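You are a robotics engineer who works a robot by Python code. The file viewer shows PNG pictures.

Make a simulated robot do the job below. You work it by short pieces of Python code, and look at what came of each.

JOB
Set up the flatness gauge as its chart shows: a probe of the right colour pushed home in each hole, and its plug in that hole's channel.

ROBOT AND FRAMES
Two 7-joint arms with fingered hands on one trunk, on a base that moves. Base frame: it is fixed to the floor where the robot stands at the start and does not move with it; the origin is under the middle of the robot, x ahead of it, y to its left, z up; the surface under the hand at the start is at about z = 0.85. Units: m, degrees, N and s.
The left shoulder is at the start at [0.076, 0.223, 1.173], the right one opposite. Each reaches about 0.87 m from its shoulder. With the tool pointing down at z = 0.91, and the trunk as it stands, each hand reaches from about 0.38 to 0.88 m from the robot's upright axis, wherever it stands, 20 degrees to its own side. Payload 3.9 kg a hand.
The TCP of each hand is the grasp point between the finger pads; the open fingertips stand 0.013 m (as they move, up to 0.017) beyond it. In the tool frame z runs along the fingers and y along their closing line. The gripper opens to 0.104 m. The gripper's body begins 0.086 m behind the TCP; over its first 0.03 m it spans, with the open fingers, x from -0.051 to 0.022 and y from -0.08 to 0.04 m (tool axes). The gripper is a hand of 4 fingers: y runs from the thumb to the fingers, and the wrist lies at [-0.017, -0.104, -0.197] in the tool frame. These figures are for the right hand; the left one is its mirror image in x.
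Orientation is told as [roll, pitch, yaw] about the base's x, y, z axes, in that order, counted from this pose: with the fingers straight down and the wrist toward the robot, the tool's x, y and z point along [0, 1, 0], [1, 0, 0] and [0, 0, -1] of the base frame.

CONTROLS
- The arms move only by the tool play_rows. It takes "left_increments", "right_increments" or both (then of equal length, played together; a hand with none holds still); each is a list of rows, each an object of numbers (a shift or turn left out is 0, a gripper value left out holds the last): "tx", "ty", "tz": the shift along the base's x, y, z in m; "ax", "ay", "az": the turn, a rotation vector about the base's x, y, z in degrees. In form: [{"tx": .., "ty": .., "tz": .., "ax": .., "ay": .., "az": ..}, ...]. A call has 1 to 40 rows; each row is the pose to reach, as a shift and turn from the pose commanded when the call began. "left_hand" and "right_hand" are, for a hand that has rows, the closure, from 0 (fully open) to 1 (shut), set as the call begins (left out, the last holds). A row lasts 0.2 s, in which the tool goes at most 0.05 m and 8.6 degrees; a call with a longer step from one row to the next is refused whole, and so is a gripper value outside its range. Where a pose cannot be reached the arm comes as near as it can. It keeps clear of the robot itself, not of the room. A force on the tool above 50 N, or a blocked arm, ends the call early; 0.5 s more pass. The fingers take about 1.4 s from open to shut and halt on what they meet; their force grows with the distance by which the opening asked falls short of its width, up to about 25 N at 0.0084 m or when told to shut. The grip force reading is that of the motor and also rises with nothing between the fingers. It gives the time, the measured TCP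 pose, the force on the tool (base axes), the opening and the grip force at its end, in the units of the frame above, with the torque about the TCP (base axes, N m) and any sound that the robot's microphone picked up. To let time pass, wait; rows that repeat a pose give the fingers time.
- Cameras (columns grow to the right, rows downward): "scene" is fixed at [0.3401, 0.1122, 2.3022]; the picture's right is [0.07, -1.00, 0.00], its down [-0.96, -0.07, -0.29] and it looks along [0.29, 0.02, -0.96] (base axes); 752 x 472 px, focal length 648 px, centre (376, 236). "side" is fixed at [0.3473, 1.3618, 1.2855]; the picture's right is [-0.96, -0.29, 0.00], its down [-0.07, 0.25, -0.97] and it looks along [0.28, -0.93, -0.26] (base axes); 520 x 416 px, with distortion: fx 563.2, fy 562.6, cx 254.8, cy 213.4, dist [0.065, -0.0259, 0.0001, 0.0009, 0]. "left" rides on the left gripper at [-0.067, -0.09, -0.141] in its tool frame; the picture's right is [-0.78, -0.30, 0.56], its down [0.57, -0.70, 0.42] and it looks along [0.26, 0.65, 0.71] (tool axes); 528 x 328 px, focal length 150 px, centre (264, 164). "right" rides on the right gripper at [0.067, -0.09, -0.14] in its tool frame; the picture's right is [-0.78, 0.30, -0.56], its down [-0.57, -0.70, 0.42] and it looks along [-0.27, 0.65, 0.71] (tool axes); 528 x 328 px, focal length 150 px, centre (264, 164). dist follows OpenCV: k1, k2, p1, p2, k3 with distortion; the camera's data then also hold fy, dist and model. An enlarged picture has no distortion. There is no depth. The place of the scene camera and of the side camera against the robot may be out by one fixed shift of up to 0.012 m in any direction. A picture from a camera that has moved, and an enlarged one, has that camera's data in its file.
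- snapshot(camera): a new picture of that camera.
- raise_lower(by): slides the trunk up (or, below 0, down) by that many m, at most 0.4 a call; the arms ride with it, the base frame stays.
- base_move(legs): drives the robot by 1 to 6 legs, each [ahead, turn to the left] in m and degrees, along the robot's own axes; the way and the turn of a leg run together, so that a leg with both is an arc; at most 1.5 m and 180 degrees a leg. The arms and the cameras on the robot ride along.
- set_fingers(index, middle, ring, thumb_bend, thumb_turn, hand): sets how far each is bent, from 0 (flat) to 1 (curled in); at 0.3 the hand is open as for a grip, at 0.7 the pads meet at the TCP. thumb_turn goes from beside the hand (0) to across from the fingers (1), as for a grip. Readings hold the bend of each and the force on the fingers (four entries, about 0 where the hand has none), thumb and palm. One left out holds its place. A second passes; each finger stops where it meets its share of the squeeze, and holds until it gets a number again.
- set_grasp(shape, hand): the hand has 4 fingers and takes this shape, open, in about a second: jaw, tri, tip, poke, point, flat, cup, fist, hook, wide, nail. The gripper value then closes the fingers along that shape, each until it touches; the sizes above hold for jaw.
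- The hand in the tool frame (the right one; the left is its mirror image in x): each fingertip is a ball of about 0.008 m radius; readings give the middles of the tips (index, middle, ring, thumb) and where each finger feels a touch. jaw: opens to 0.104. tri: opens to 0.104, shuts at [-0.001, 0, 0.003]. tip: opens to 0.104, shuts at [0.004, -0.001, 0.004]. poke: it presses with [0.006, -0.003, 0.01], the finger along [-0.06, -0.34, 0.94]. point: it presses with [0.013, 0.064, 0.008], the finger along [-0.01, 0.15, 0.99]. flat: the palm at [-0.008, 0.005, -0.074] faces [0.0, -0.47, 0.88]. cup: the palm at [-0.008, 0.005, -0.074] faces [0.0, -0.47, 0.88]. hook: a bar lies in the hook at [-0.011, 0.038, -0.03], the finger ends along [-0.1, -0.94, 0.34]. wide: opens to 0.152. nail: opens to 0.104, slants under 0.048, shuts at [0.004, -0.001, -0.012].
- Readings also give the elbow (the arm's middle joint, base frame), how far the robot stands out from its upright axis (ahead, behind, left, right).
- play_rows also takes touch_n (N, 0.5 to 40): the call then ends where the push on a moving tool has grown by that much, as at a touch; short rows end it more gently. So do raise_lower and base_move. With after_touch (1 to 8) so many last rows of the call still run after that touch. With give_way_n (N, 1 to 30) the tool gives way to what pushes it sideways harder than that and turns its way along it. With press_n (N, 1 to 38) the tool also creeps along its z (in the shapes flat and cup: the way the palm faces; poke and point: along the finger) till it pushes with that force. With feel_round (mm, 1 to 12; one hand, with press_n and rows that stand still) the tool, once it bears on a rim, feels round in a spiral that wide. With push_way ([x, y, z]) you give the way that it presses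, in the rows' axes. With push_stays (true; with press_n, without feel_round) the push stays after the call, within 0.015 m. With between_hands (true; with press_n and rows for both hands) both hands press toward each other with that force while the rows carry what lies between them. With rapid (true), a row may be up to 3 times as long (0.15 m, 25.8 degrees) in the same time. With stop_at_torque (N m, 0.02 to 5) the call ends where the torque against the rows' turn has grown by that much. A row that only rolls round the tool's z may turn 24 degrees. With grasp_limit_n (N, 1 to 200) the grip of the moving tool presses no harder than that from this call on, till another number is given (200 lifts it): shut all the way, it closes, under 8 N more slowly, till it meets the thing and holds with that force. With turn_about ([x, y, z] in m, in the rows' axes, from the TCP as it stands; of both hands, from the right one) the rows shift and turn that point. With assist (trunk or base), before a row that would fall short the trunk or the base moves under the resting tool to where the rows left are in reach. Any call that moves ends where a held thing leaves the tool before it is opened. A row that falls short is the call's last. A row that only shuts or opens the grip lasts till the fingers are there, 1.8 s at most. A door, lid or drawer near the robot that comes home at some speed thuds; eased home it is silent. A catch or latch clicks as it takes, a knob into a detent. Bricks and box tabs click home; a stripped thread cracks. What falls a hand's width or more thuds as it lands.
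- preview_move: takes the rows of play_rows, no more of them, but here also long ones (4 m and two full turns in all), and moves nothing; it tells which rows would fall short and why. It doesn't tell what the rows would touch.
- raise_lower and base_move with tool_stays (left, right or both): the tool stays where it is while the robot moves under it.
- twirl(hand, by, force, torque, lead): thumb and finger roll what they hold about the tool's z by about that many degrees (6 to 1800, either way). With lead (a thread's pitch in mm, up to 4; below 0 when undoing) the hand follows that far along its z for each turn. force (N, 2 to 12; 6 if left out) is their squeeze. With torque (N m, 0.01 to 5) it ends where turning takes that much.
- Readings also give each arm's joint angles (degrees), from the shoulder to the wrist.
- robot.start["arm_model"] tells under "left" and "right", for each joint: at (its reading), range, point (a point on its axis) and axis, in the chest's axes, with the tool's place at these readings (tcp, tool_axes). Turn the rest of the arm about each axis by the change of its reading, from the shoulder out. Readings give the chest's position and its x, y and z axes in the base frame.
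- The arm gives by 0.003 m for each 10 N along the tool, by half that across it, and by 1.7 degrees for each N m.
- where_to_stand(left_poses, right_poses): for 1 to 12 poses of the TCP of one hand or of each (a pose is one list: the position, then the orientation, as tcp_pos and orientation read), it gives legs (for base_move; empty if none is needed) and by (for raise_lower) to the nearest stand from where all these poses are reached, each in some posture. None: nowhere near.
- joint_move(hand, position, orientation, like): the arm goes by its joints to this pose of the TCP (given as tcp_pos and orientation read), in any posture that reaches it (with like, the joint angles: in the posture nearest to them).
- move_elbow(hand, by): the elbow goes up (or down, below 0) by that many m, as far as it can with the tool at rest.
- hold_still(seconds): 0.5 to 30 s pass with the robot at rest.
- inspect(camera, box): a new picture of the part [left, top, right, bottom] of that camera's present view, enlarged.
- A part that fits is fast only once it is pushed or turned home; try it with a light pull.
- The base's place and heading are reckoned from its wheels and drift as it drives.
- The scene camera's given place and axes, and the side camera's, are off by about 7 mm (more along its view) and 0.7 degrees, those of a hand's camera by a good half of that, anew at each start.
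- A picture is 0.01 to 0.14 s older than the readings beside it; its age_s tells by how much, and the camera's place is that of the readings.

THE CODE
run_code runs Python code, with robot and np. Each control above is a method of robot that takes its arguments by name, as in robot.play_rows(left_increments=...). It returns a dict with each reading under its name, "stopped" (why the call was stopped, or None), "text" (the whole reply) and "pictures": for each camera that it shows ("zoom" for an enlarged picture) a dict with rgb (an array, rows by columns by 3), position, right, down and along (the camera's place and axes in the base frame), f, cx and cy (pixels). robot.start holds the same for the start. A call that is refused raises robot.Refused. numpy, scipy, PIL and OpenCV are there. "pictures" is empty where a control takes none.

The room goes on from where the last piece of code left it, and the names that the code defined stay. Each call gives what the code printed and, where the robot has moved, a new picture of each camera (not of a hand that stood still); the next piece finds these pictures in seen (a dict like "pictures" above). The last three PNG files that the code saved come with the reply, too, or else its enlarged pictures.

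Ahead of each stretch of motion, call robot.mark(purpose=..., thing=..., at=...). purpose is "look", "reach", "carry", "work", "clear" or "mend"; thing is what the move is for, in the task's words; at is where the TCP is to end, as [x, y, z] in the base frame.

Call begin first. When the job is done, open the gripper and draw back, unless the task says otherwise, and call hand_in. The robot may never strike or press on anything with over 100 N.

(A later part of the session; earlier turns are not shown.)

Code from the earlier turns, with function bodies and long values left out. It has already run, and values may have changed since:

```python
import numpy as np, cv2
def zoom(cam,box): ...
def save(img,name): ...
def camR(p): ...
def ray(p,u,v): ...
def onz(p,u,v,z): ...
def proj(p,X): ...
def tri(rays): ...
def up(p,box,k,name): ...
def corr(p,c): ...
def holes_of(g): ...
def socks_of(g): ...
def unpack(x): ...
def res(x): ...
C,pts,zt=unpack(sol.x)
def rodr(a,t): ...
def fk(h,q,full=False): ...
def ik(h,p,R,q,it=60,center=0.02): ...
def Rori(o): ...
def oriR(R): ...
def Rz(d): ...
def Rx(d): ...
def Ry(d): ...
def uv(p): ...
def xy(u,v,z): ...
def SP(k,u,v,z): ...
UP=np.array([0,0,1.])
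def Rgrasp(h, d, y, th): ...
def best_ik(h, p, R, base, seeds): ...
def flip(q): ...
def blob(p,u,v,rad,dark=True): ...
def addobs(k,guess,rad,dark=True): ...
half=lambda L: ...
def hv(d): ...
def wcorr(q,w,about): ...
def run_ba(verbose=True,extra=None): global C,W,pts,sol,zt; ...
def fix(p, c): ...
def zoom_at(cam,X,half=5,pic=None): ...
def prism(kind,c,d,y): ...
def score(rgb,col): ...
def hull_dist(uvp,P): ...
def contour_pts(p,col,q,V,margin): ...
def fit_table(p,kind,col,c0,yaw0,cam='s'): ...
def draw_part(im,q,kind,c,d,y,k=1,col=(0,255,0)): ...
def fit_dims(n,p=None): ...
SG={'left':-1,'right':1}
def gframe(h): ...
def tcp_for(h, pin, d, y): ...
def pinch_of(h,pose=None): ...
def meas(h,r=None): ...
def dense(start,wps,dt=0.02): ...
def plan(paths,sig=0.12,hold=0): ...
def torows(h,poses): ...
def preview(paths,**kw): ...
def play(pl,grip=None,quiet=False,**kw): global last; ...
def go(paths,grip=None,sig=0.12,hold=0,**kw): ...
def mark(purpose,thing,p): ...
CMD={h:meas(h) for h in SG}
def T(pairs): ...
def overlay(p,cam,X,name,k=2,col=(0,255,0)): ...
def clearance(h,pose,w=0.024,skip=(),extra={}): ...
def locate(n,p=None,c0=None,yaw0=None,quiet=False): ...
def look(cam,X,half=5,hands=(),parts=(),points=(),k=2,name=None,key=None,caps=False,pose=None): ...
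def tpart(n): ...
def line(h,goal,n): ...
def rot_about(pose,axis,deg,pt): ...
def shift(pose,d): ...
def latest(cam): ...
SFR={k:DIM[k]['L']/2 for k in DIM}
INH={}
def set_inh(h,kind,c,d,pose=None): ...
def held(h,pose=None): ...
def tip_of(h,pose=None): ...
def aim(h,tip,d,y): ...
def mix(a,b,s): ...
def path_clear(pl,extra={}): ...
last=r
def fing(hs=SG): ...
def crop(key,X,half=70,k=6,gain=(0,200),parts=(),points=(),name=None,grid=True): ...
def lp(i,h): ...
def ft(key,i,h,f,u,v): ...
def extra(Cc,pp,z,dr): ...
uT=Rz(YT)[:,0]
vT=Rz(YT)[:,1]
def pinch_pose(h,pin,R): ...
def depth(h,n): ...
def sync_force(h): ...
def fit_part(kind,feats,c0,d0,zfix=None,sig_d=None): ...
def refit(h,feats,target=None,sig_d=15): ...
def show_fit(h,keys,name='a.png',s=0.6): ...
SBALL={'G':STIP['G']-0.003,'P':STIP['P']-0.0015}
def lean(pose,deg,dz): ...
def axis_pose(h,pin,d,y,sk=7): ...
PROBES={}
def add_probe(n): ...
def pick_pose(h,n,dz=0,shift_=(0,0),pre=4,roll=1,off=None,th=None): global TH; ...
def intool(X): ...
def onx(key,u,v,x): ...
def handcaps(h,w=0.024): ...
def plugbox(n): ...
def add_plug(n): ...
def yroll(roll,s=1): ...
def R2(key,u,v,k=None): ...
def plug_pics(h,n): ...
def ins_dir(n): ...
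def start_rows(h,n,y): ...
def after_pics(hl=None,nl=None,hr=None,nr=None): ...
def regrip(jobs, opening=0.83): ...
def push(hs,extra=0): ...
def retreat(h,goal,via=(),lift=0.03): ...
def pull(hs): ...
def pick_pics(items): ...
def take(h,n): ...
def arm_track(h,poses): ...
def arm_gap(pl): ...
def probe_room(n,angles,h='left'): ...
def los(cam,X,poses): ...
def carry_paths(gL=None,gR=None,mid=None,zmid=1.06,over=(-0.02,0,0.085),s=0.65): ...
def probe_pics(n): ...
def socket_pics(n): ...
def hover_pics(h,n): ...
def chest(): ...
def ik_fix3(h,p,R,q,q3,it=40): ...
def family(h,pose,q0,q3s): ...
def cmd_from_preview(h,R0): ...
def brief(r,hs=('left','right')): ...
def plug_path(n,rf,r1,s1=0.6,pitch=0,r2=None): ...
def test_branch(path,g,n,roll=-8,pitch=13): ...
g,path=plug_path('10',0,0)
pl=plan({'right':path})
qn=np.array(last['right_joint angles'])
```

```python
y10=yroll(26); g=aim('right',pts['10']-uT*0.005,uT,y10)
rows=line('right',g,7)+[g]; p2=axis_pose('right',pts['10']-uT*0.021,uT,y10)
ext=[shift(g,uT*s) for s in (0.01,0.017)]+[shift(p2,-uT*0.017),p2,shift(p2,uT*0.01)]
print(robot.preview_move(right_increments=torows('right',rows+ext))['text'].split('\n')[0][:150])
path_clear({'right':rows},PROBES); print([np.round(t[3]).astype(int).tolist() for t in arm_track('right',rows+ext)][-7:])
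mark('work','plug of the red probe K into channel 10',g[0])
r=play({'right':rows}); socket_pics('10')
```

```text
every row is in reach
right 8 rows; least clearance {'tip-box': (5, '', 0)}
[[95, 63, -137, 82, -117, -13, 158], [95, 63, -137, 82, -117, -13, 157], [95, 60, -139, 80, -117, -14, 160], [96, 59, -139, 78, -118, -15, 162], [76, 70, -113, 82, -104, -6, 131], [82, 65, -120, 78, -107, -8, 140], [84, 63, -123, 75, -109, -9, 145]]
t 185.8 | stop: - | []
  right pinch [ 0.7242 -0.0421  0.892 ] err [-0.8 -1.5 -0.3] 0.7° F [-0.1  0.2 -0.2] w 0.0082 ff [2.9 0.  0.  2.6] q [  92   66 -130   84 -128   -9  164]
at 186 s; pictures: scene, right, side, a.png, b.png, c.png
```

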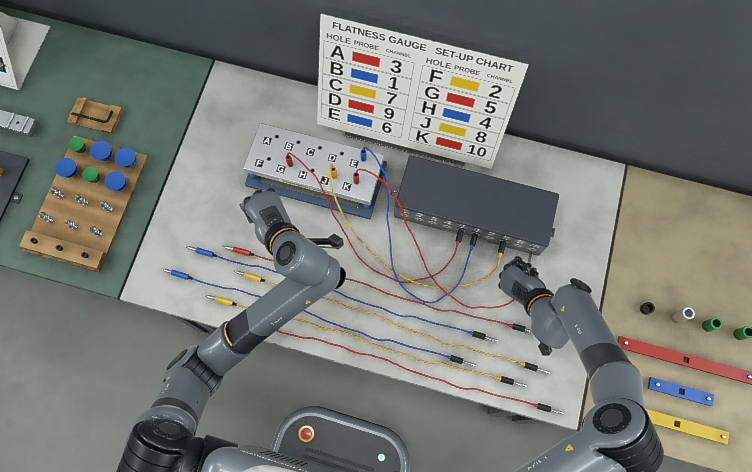

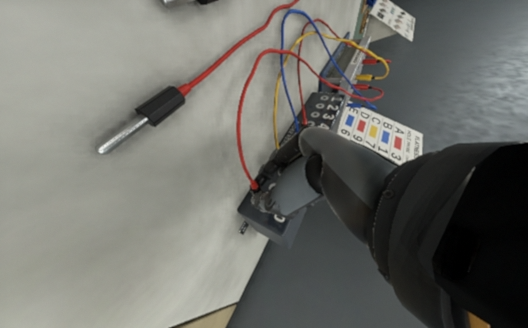

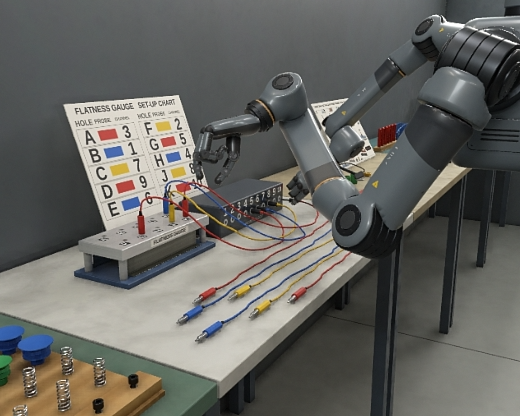

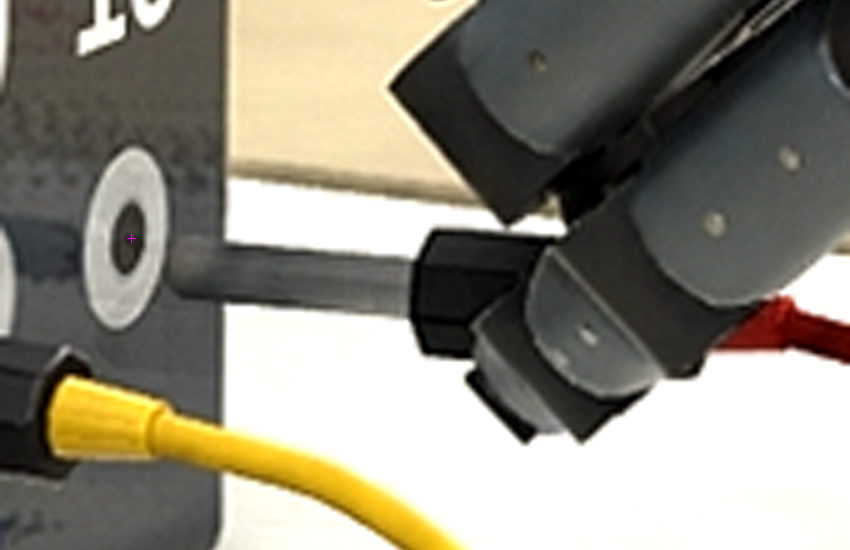

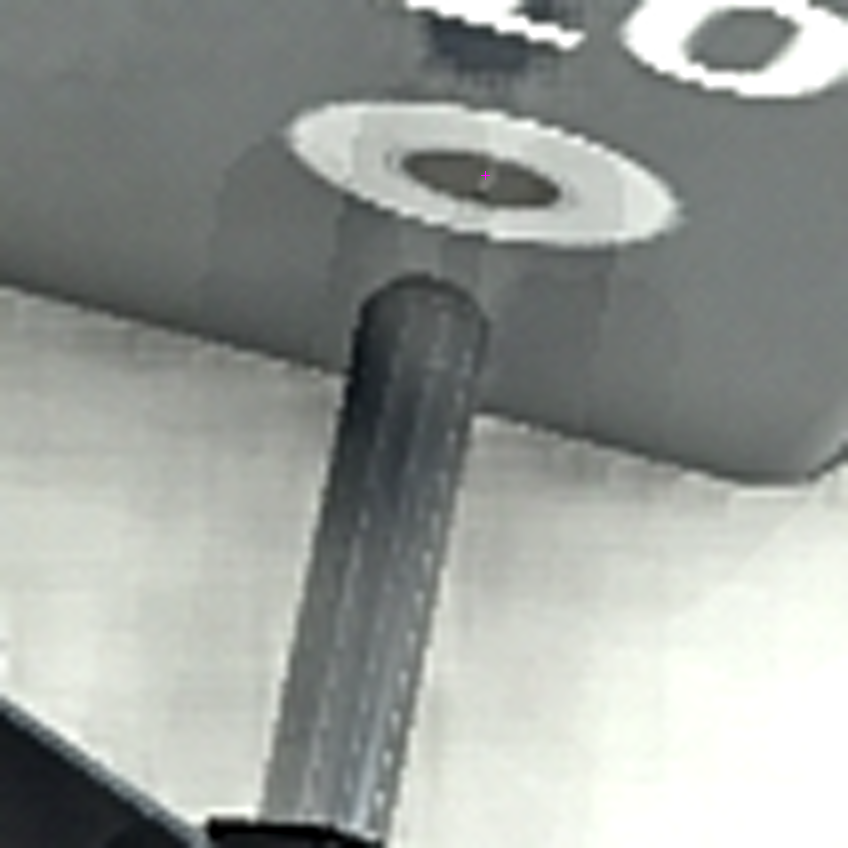

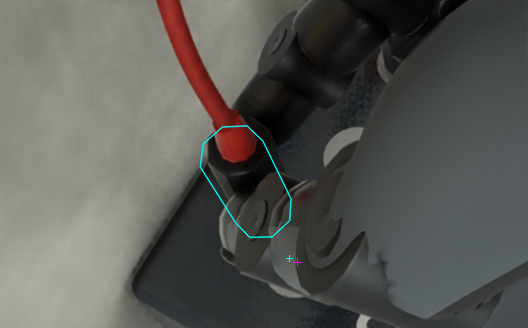

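```python
refit('right',[('s_kc',424,338,SBALL['G']),('s_kc',326,805,None),('d_kc',200,268,SBALL['G']),('d_kc',400,287,None),('d_kc',720,315,None),('r_k',238,149,-SFR['G'])],'10')
def plug_in_rows(n,y):
    g0=aim('right',pts[n]-uT*0.002,uT,y)
    return line('right',g0,2)+[shift(g0,uT*s) for s in (0.002,0.0035,0.005,0.007,0.0095,0.012,0.0135,0.0135)]
rows=plug_in_rows('10',y10)
t=robot.preview_move(right_increments=torows('right',rows))['text'].split('\n')[0][:150]; print(t)
if t.startswith('every'):
    r=play({'right':rows},touch_n=4); after_pics(hr='right',nr='10')
```

```text
res mm [0.1 0.1 0.1 0.1 0.  0.5]
right in hand: c [ 5.4 -0.4 -3.6] d(deg y,n) [1.5 0.6]
dir uv [57.3  0.4 -1.9] tip-target mm [-5.1  0.8 -2.1]
every row is in reach
t 187.9 | stop: - | []
  right pinch [ 0.7396 -0.0399  0.8926] err [-1.8  1.2 -0.2] 0.4° F [-2.1  1.4 -1.1] w 0.0082 ff [3.1 0.  0.  2.8] q [  89   65 -128   81 -127   -9  162]
at 188 s; pictures: scene, right, side, a.png
```

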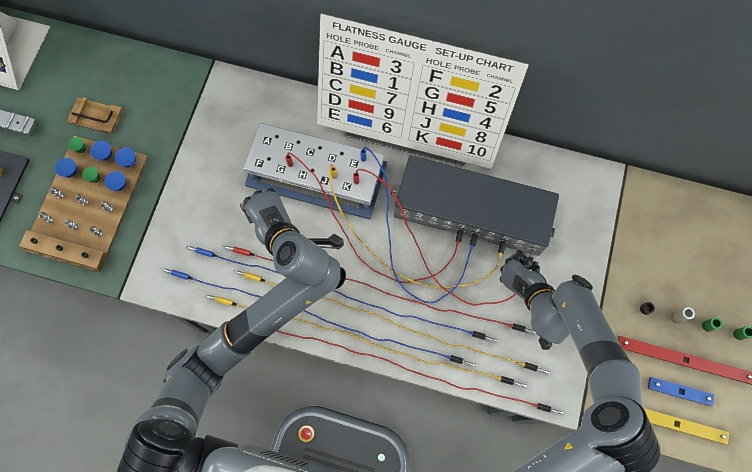

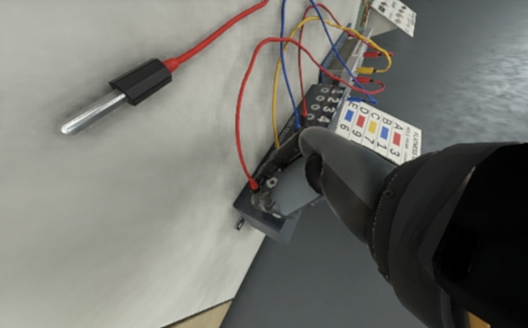

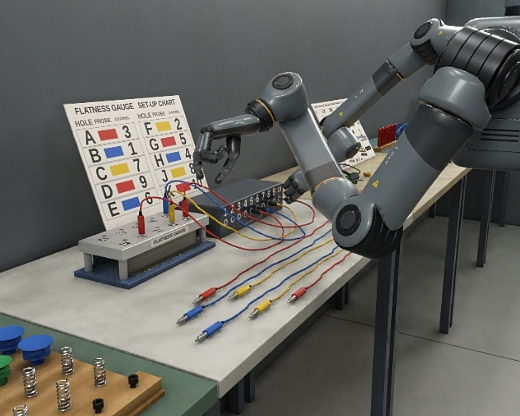

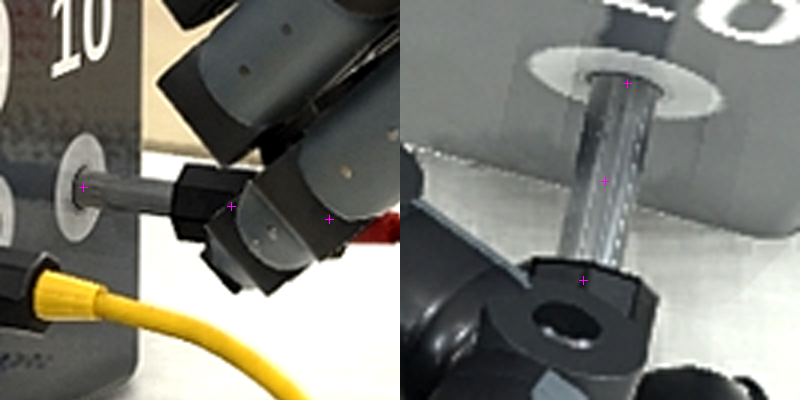

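```python
mark('work','push the plug home in channel 10',CMD['right'][0]+uT*0.018)
r=regrip({'right':('10',y10,xy(0,-0.0003,-0.0003))}); fing({'right':1})
if not r['stopped'] and r['right_grip_width']>0.006:
    r=push(['right']); fing({'right':1})
after_pics(hr='right',nr='10')
```

```text
t 190.9 | stop: - | []
  right pinch [ 0.7384 -0.0435  0.8885] err [-1.1 -0.2 -0.9] 0.6° F [-0.5 -0.6 -0.6] w 0.0093 ff [13.4  0.1  0.  13.9] q [  73   71 -106   83 -122   -2  147]
right [[0.0084, 0.0105, 0.004], [-0.002, -0.013, 0.0014]] touch [[0.0059, 0.0049, 0.0045], None, None, [0.001, -0.0071, 0.002]] [13.4, 0.1, 0.0, 0.0, 13.9, 0.0] [0.69, 0.96, 0.98, 0.66, 1.0]
t 193.5 | stop: - | ['heard: snap']
  right pinch [ 0.7614 -0.0436  0.8885] err [-5.5 -0.2 -0.9] 0.5° F [-11.3   0.3   0.8] w 0.0094 ff [16.4  0.   0.  16.9] q [  80   65 -116   77 -122   -5  154]
right [[0.0076, 0.0091, 0.0038], [-0.001, -0.0127, 0.0021]] touch [[0.0061, 0.0054, 0.0047], None, None, [0.0015, -0.0072, 0.0021]] [16.4, 0.0, 0.0, 0.0, 16.9, 0.0] [0.69, 1.0, 1.0, 0.66, 1.0]
at 194 s; pictures: scene, right, side, a.png
```

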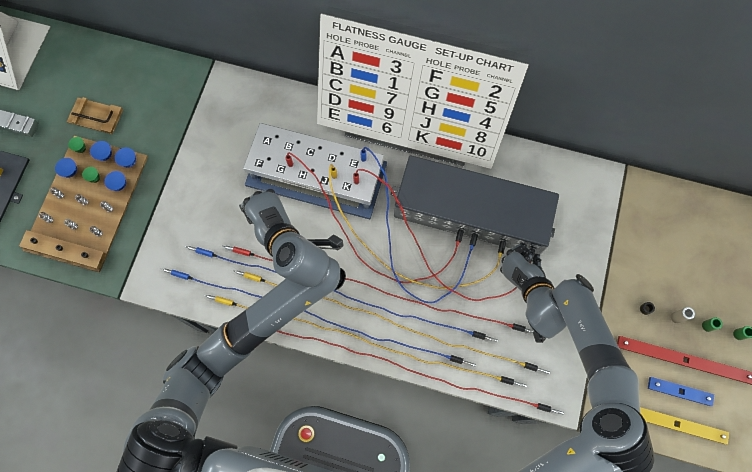

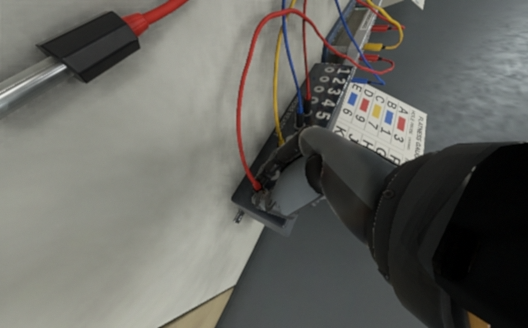

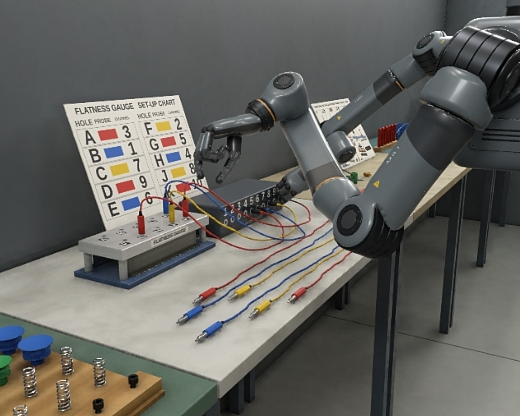

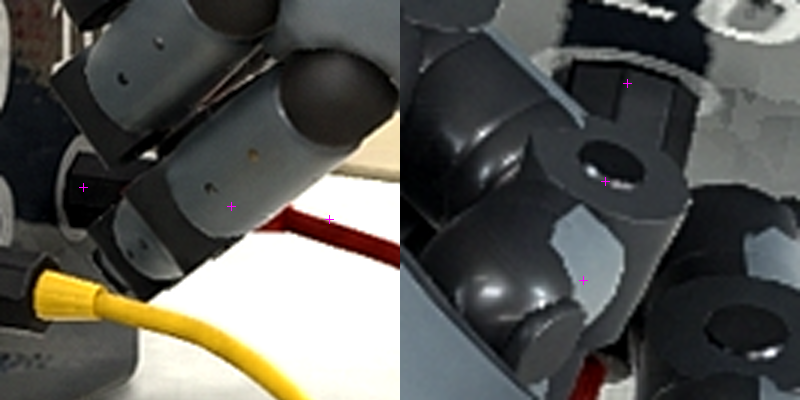

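```python
r=pull(['right']); add_plug('10'); after_pics(hr='right',nr='10')
im=locate('G4'); save(im,'b.png')
gR=pick_pose('right','G4',pre=2)
def track_from(h,q,poses,center=0.02):
    c,Rb=chest(); q=np.radians(q); out=[]
    for p,R in poses:
        q,e,m=ik(h,Rb.T@(p-c),Rb.T@R,q,it=20,center=center); out.append(np.r_[np.degrees(q),e*1000])
    return np.array(out)
def sim_plug(gpick,n,rf,q0,r1=0,pitch=0,s1=0.6,tilt=4):
    keep=dict(CMD),dict(INH); CMD['right']=gpick
    o,G=gframe('right'); a=np.radians(tilt); INH['right']=('G',o+G@np.array([0.005,0,-0.0035]),G@np.array([np.cos(a),0.04,np.sin(a)]))
    g,path=plug_path(n,rf,r1,s1,pitch); pl=plan({'right':path})['right']+[shift(g,uT*s) for s in (0.01,0.02,0.035)]
    fine=[]; cur=gpick
    for ps in pl: fine+=[mix(cur,ps,0.5),ps]; cur=ps
    CMD.update(keep[0]); INH.clear(); INH.update(keep[1])
    return track_from('right',q0,fine,center=0.0)
for q3 in (-95,-75,-60,-45,-30,-15):
    q,e,el=ik_fix3('right',*gR,np.radians([35,56,q3,95,-23,-58,64]),np.radians(q3),80); q=np.degrees(q)
    print(q3,np.round(q).astype(int),'elbow',np.round(uv(el),2))
    for r1 in (0,20):
        T_=sim_plug(gR,'9',-10,q,r1); i=np.argmin(np.abs(T_[:,5])); print('    r1',r1,'nearest',np.round(T_[i]).astype(int),'end',np.round(T_[-1]).astype(int),'max step',np.round(np.abs(np.diff(T_[:,4])).max()))
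```

```text
t 194.6 | stop: - | []
  right pinch [ 0.7592 -0.0431  0.8893] err [ 3.5  0.2 -0.1] 0.6° F [4.9 0.3 1. ] w 0.0075 ff [14.1  0.   0.1 13.5] q [  79   67 -114   79 -121   -5  151]
G4 uv [ 0.6032 -0.0568  0.8563] rel yaw -90.0 res 0.45
-95 [ 47  58 -95 106   1 -97  86] elbow [ 0.34 -0.16  1.17]
    r1 0 nearest [ 51  83 -91  95 -95 -20 142   0] end [  87   50 -147   60 -103  -54  172   75] max step 12.0
    r1 20 nearest [ 20  76 -52  96 -69   1  94   0] end [ 19  42 -23  61 -52  43  48   0] max step 15.0
-75 [ 30  54 -75 104 -11 -96  74] elbow [ 0.3  -0.16  1.12]
    r1 0 nearest [ 23  80 -58  97 -92 -11 129   0] end [  87   50 -147   60 -103  -54  172   75] max step 20.0
    r1 20 nearest [ 13  72 -46  97 -38   2  58   0] end [ 23  50 -38  64 -33  36  40   0] max step 5.0
-60 [ 18  47 -60 101 -22 -93  63] elbow [ 0.26 -0.14  1.07]
    r1 0 nearest [  1  64 -30  97 -64   1  82   0] end [ 19  41 -20  61 -56  44  49   0] max step 7.0
    r1 20 nearest [ 13  72 -48 101 -16  -2  36   0] end [ 27  57 -51  68 -13  32  30   0] max step 2.0
-45 [  7  36 -45  98 -34 -87  52] elbow [ 0.22 -0.1   1.03]
    r1 0 nearest [  0  62 -32  99 -33   1  48   0] end [ 23  51 -39  65 -31  36  39   0] max step 1.0
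    r1 20 nearest [ 12  72 -46 103   8  -1  11   0] end [ 35  63 -66  73   9  29  16   0] max step 3.0
-30 [ -1  20 -30  96 -48 -77  40] elbow [ 0.18 -0.04  1.  ]
    r1 0 nearest [  1  63 -34 101  -6   0  21   0] end [ 30  59 -57  70  -5  30  25   0] max step 2.0
    r1 20 nearest [ 14  73 -47 106  40  -1 -19   0] end [ 47  67 -85  79  35  29   0   0] max step 5.0
-15 [ -7   1 -15  94 -64 -63  30] elbow [0.15 0.05 0.98]
    r1 0 nearest [  4  66 -37 105  25   0  -8   0] end [ 40  65 -76  76  22  28   8   0] max step 4.0
    r1 20 nearest [  4  61 -23 107  86 -21 -74   0] end [  19   47  -19   82  109  -39 -103    0] max step 16.0
at 195 s; pictures: scene, side, a.png, b.png
```

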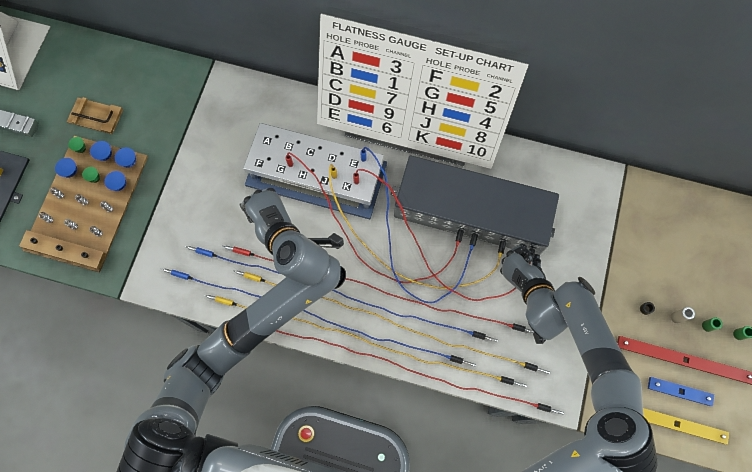

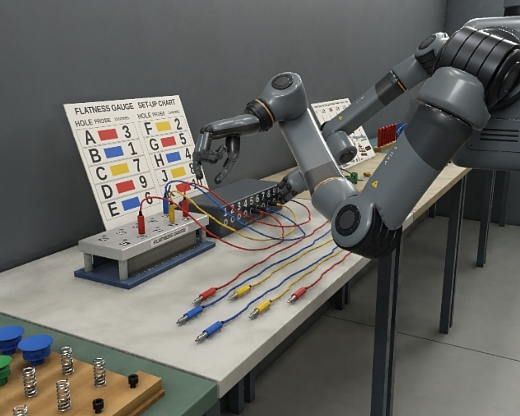

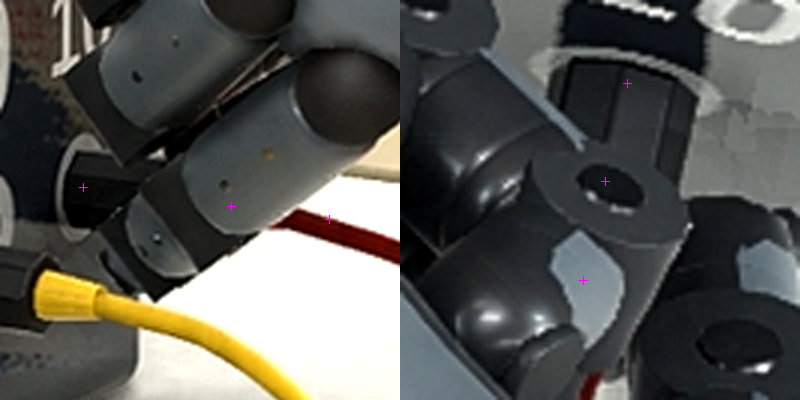

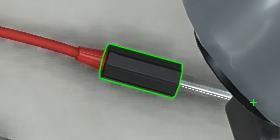

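```python
gL=pick_pose('left','P4',pre=2)
pr=retreat('right',gR)[:2]; out=shift(CMD['right'],xy(-0.05,0.008,0.06)); pr+=[out+(0.1,)]
paths={'right':pr,'left':[shift(gL,UP*0.09)+(0.2,45),shift(gL,UP*0.035)+(0.12,)]}
pl=plan(paths); path_clear(pl,PROBES); tr=arm_gap(pl); q0=tr['right'][-1][3]; print(np.round(q0))
hR=shift(gR,UP*0.045)
q1,e,el=ik_fix3('right',*hR,np.radians([14,44,-55,101,-25,-90,60]),np.radians(-55),80); q1=np.degrees(q1); print(np.round(q1),e,uv(el))
c,Rb=chest()
def jpath(h,q0,q1,n=12):
    out=[]
    for s in np.linspace(0,1,n):
        p,R=fk(h,np.radians(q0+(q1-q0)*s)); out.append((c+Rb@p,Rb@R))
    return out
jp=jpath('right',q0,q1); print([np.round(uv(p),3).tolist() for p,R in jp]); path_clear({'right':jp},PROBES)
print(oriR(hR[1]))
```

```text
right 9 rows; least clearance {'box': (9, 'mr', 1), 'pl8': (13, 'idx', 1), 'rl8': (10, 'idx', 0), 'pl10': (0, 'itip', 0), 'rl10': (3, 'itip', 0)}
left 9 rows; least clearance {}
axis gap between arms min 0.498 at row 0 {'left': 'err 0.0000 margin 10', 'right': 'err 0.0000 margin 28'}
[  50.   83.  -74.   97. -103.   11.  116.]
[ 17.  49. -55. 108. -21. -96.  57.] 1.0297084119233785e-09 [ 0.2551 -0.149   1.0791]
[[0.705, -0.034, 0.955], [0.713, 0.021, 0.968], [0.72, 0.061, 0.989], [0.727, 0.084, 1.011], [0.734, 0.09, 1.03], [0.739, 0.081, 1.041], [0.739, 0.061, 1.042], [0.733, 0.035, 1.03], [0.717, 0.006, 1.008], [0.69, -0.021, 0.977], [0.651, -0.041, 0.943], [0.603, -0.054, 0.909]]
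right 12 rows; least clearance {}
[-45.1542 -12.0912 -23.3446]
at 195 s; pictures: none, as the robot has not moved
```

```python
mark('reach','red probe for hole D and its plug',gL[0])
r=play(pl,{'right':0.81})
q0=np.array(last['right_joint angles'])
for q3 in (-70,-55,-45):
    q1,e,el=ik_fix3('right',*hR,np.radians([14,44,-55,101,-25,-90,60]),np.radians(q3),80); q1=np.degrees(q1)
    jp=jpath('right',q0,q1,8); print(q3,[np.round(uv(p),3).tolist() for p,R in jp])
rows=plan({'right':[hR+(0.15,36)]})['right']; fine=[]; cur=CMD['right']
for ps in rows: fine+=[mix(cur,ps,0.5),ps]; cur=ps
print(np.round(track_from('right',q0,fine,0.0)[::4]))
```

```text
t 197.4 | stop: - | []
  right pinch [ 0.7052 -0.0351  0.9502] err [-0.5  0.3  0.8] 0.6° F [ 1.1 -0.4  0.4] w 0.0185 ff [0.  0.  0.1 0.1] q [  78   83 -105   98 -118    4  142]
  left pinch [0.6017 0.5872 0.8953] err [-1.1  0.9  1.3] 0.2° F [-0.1 -0.4 -0.6] w 0.0208 ff [0. 0. 0. 0.] q [  0  28 -34 104 -42 -86  40]
-70 [[0.706, -0.033, 0.954], [0.701, 0.066, 0.97], [0.706, 0.123, 1.007], [0.72, 0.133, 1.04], [0.732, 0.1, 1.048], [0.723, 0.044, 1.021], [0.681, -0.013, 0.968], [0.603, -0.052, 0.909]]
-55 [[0.706, -0.033, 0.954], [0.702, 0.075, 0.967], [0.705, 0.142, 1.004], [0.717, 0.158, 1.042], [0.729, 0.126, 1.055], [0.723, 0.064, 1.032], [0.683, -0.003, 0.976], [0.603, -0.052, 0.909]]
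-45 [[0.706, -0.033, 0.954], [0.702, 0.085, 0.965], [0.703, 0.162, 1.002], [0.713, 0.184, 1.044], [0.726, 0.153, 1.063], [0.723, 0.085, 1.042], [0.685, 0.008, 0.984], [0.603, -0.052, 0.909]]
[[  72.   83.  -98.   99. -121.    7.  144.    0.]
 [  50.   84.  -70.  106. -144.   20.  164.    0.]
 [  22.   75.  -38.  112. -159.   37.  172.    0.]
 [   6.   58.  -20.  116. -164.   51.  172.   76.]
 [   0.   46.  -14.  121. -164.   62.  172.  188.]
 [  -4.   38.  -12.  126. -164.   70.  172.  293.]
 [  -7.   32.  -12.  131. -164.   77.  172.  394.]
 [ -10.   29.  -11.  135. -164.   80.  172.  455.]]
at 197 s; pictures: scene, right, left, side
```

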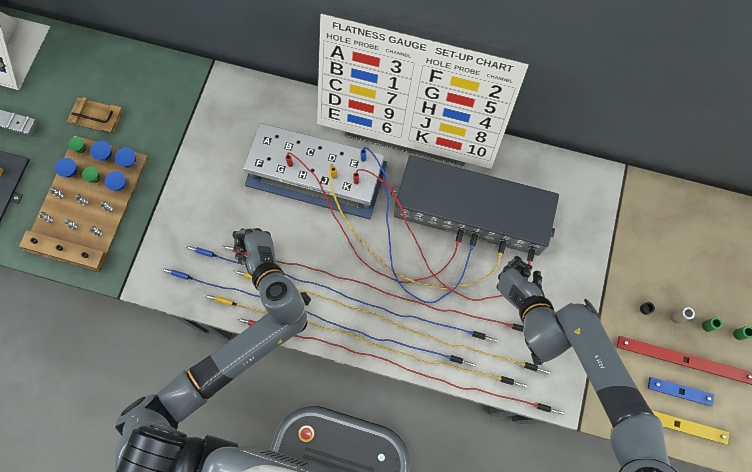

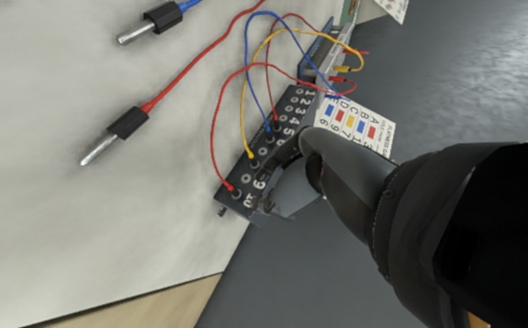

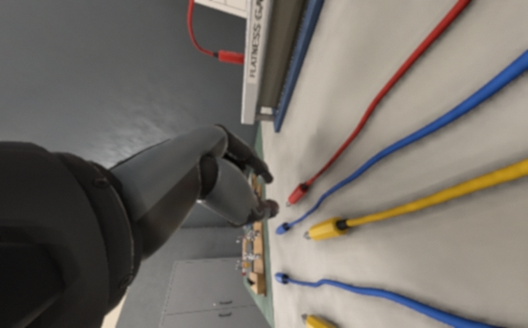

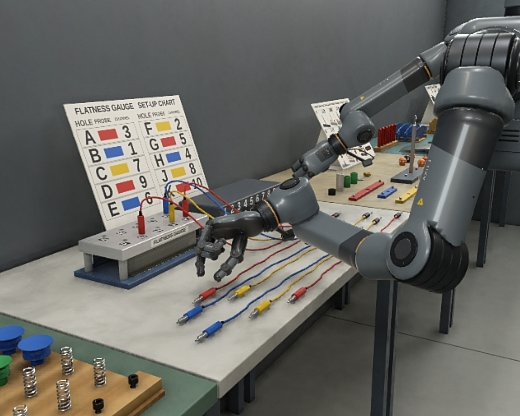

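```python
q1,e,el=ik_fix3('right',*hR,np.radians([14,44,-55,101,-25,-90,60]),np.radians(-58),80); q1=np.degrees(q1)
jp=jpath('right',q0,q1,16); path_clear({'right':jp},PROBES)
print('min z of hand parts',min(min((p+R@a)[2]-rad for n,a,b,rad in handcaps('right')) for p,R in jp),'max v',max(max(uv(p+R@b)[1]+rad for n,a,b,rad in handcaps('right')) for p,R in jp))
def jmove(h,pose,like):
    global last
    r=robot.joint_move(hand=h,position=[float(x) for x in pose[0]],orientation=[float(x) for x in oriR(pose[1])],like=[float(x) for x in like])
    last=r; CMD[h]=pose if not r['stopped'] else meas(h,r); brief(r,[h]); return r
r=jmove('right',hR,q1); print(r['text'][-600:])
cr=cmd_from_preview('right',hR[1]); print(np.round((cr[0]-hR[0])*1000,1))
```

```text
right 16 rows; least clearance {}
min z of hand parts 0.8995893580643772 max v 0.19688708444663017
t 200.0 | stop: - | []
  right pinch [ 0.6037 -0.0537  0.9031] err [ 0.5  0.1 -0.9] 0.2° F [-0.4  0.3  0.3] w 0.0184 ff [0.  0.  0.1 0.1] q [ 18  50 -56 108 -20 -96  58]
0
right_shape: tip
right_bend: [0.62, 0.93, 0.95, 0.62, 1.0]
right_finger forces: [0.0, 0.0, 0.1, 0.0, 0.1, 0.0]
right_fingertips: [[0.0081, 0.0181, 0.0046], [-0.0115, -0.0035, -0.0454], [-0.0295, -0.0068, -0.0546], [0.0001, -0.0173, 0.0029]]
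right_joint angles: [18.0, 49.5, -56.3, 108.3, -20.0, -96.3, 58.2]
right_elbow: [0.2182, -0.2026, 1.0823]
trunk travel left (down, up): [-0.725, 0.215]
robot x, y, heading: [0.154, 0.2457, -13.6]
stands out: [0.559, 0.237, 0.419, 0.497]
chest position: [0.1525, 0.2445, 1.2722]
chest axes: [[0.971, -0.239, 0.0], [0.239, 0.971, 0.0001], [0.0, -0.0001, 1.0]]
right [[-0.3, -0.1, -0.2], [0.5, 0.9, 0.2], [0.1, -0.8, 0.1], [-0.2, -0.0, -0.0]]
[-0.6  0.1 -0.1]
at 200 s; pictures: scene, right, side
```

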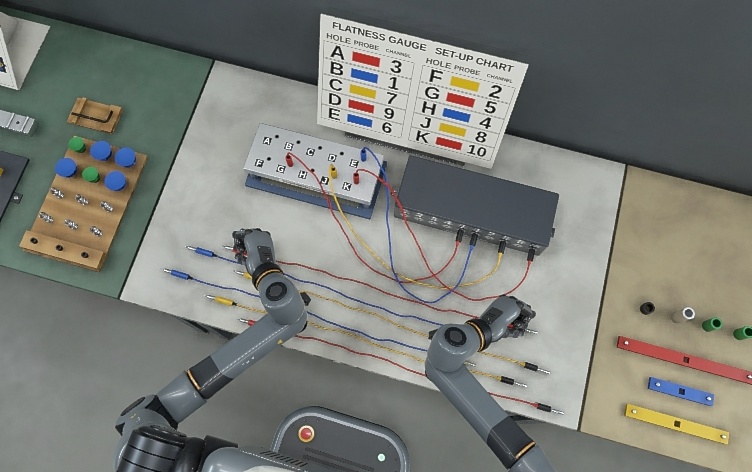

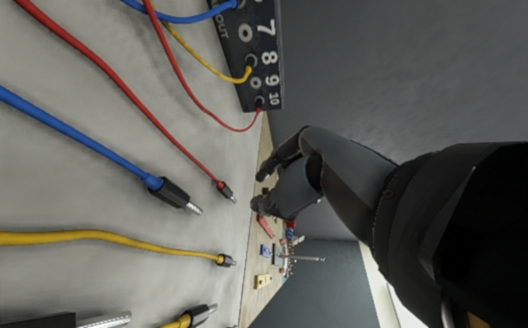

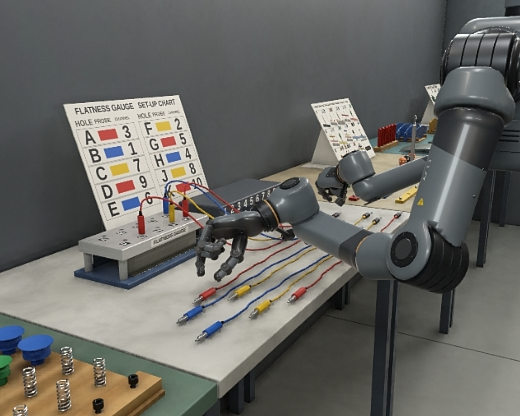

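```python
paths={'left':[shift(gL,UP*0.012)+(0.08,),gL+(0.03,)],'right':[shift(gR,UP*0.012)+(0.08,),gR+(0.03,)]}
pl=plan(paths); r=play(pl); pick_pics([('left','P4'),('right','G4')]); fing()
```

```text
t 201.9 | stop: - | []
  left pinch [0.6019 0.5875 0.8593] err [-0.9  1.3  0.3] 0.2° F [ 0.  -0.5  4.3] w 0.0208 ff [0.  0.  0.1 4.1] q [  0  26 -35  98 -44 -83  45]
  right pinch [ 0.6027 -0.0536  0.8603] err [-0.5  0.2  1.3] 0.1° F [-0.6  0.7  3.6] w 0.0193 ff [0.1 0.  0.  3.4] q [ 17  46 -59 101 -23 -93  62]
left [[-0.0083, 0.0166, 0.0043], [0.0013, -0.0189, 0.0026]] touch [None, None, None, [-0.0009, -0.0217, 0.0133]] [0.0, 0.0, 0.1, 0.0, 4.1, 0.0] [0.62, 0.93, 0.95, 0.62, 1.0]
right [[0.0081, 0.0181, 0.0046], [-0.0011, -0.0174, 0.0013]] touch [None, None, None, [0.0021, -0.0213, 0.0131]] [0.1, 0.0, 0.0, 0.0, 3.4, 0.0] [0.62, 0.93, 0.95, 0.62, 1.0]
at 202 s; pictures: scene, right, left, side, a.png
```

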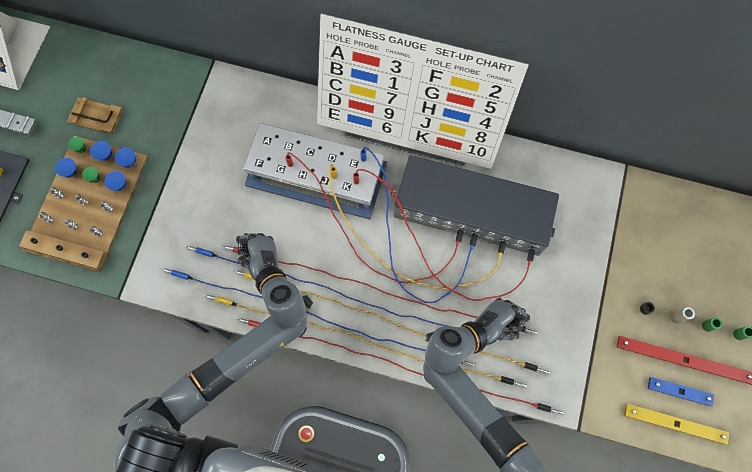

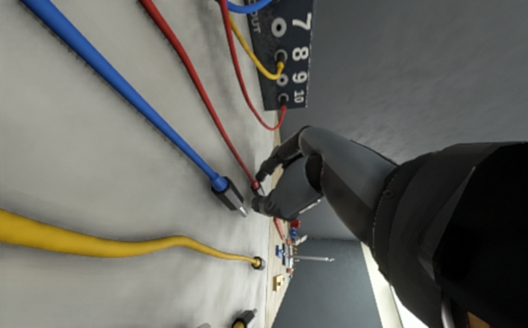

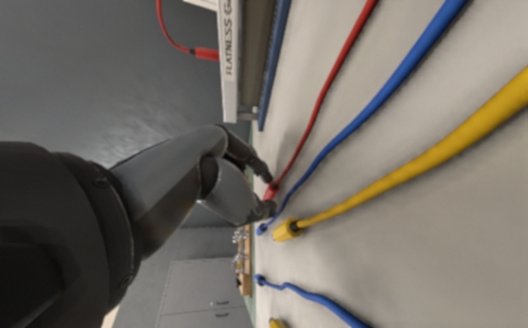

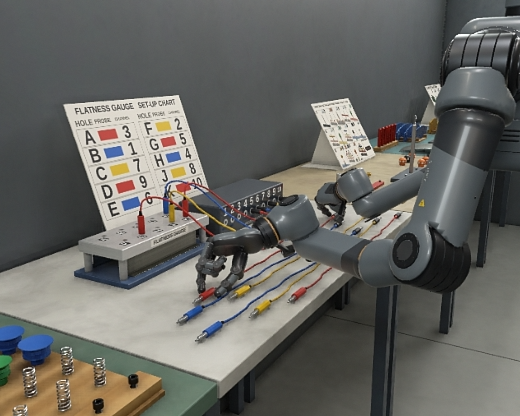

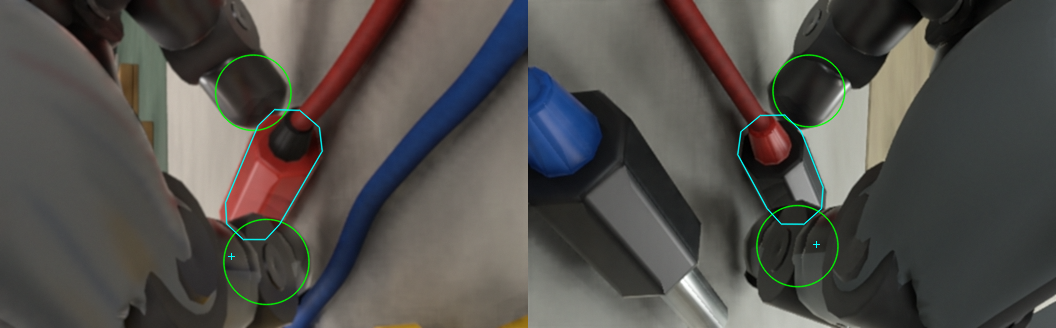

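```python
r=play({h:[CMD[h]]*3 for h in SG},{h:1.0 for h in SG},grasp_limit_n=9); take('left','P4'); take('right','G4'); pick_pics([('left','P4'),('right','G4')]); fing()
probe_room('D',(-10,0,10,15,20,30,40))
for ro in (-14,-12,-10,-8,-6):
    ps=axis_pose('right',pts['9']-uT*0.021,uT,yroll(ro)); print(ro,clearance('right',ps,0.017,extra=PROBES))
```

```text
t 203.8 | stop: - | []
  left pinch [0.6032 0.5872 0.8604] err [0.4 1.  1.4] 0.4° F [1.3 0.3 3.2] w 0.0085 ff [10.5  0.   0.   7.3] q [  0  27 -35  98 -44 -83  45]
  right pinch [ 0.6032 -0.0536  0.8606] err [-0.   0.2  1.6] 0.2° F [1.2 0.6 3.3] w 0.0058 ff [12.7  0.   0.   8.8] q [ 17  46 -59 101 -23 -92  62]
left in hand: c [8.  0.3 2.9] d(deg y,n) [ 3.5 -0.1]
right in hand: c [ 3.   0.2 -2.7] d(deg y,n) [3.5 0.1]
left [[-0.0081, 0.0092, 0.0041], [0.0011, -0.0129, 0.0023]] touch [[-0.0076, 0.0068, 0.0081], None, None, [-0.0019, -0.0083, 0.0044]] [10.5, 0.0, 0.0, 0.0, 7.3, 0.0] [0.68, 0.99, 1.0, 0.66, 1.0]
right [[0.0071, 0.0099, 0.0049], [-0.0022, -0.0122, 0.0031]] touch [[0.0086, 0.0073, 0.0073], None, None, [0.0015, -0.0073, 0.0046]] [12.7, 0.0, 0.0, 0.0, 8.8, 0.0] [0.67, 0.99, 1.0, 0.67, 1.0]
-10 {'plate': (13, 'mr'), 'chart': (12, 'idx')} wrist [0.796 0.573 1.115] elbow [0.451 0.527 1.167] err 0.0000 margin 31 [ 59.  19.  -5.  33.  55. -63.  18.]
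0 {'plate': (13, 'mr'), 'chart': (18, 'idx')} wrist [0.772 0.558 1.115] elbow [0.421 0.535 1.117] err 0.0000 margin 40 [ 49.  17.  -5.  51.  44. -62.  36.]
10 {'plate': (13, 'mr'), 'prJ': (19, 'thumb')} wrist [0.751 0.539 1.115] elbow [0.401 0.534 1.091] err 0.0000 margin 39 [ 43.  16.  -6.  61.  33. -60.  51.]
15 {'plate': (13, 'mr'), 'prG': (20, 'palm'), 'prJ': (17, 'thumb')} wrist [0.742 0.528 1.115] elbow [0.393 0.532 1.082] err 0.0000 margin 38 [ 41.  15.  -7.  64.  28. -60.  59.]
20 {'plate': (13, 'mr'), 'prG': (15, 'palm'), 'prJ': (15, 'thumb')} wrist [0.734 0.517 1.115] elbow [0.387 0.529 1.074] err 0.0000 margin 37 [ 39.  14.  -7.  66.  23. -60.  66.]
30 {'plate': (13, 'mr'), 'prG': (7, 'palm'), 'prJ': (13, 'thumb')} wrist [0.72  0.492 1.115] elbow [0.377 0.521 1.064] err 0.0000 margin 35 [ 37.  12.  -9.  69.  12. -60.  80.]
40 {'plate': (13, 'mr'), 'prG': (8, 'palm'), 'prJ': (10, 'thumb')} wrist [0.712 0.465 1.115] elbow [0.372 0.51  1.058] err 0.0000 margin 33 [ 36.  10. -11.  70.   2. -62.  94.]
-14 {'box': (11, 'itip'), 'pl8': (3, 'itip'), 'rl8': (6, 'idip'), 'pl10': (0, 'ttip'), 'rl10': (-1, 'thumb')}
-12 {'box': (11, 'itip'), 'pl8': (2, 'itip'), 'rl8': (5, 'idip'), 'pl10': (0, 'ttip'), 'rl10': (-1, 'thumb')}
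-10 {'box': (11, 'itip'), 'pl8': (2, 'itip'), 'rl8': (4, 'idip'), 'pl10': (0, 'ttip'), 'rl10': (0, 'thumb')}
-8 {'box': (11, 'itip'), 'pl8': (1, 'idip'), 'rl8': (3, 'idip'), 'pl10': (0, 'ttip'), 'rl10': (1, 'thumb')}
-6 {'box': (11, 'itip'), 'pl8': (0, 'idip'), 'rl8': (2, 'idip'), 'pl10': (0, 'ttip'), 'rl10': (2, 'thumb')}
at 204 s; pictures: scene, right, left, side, a.png
```

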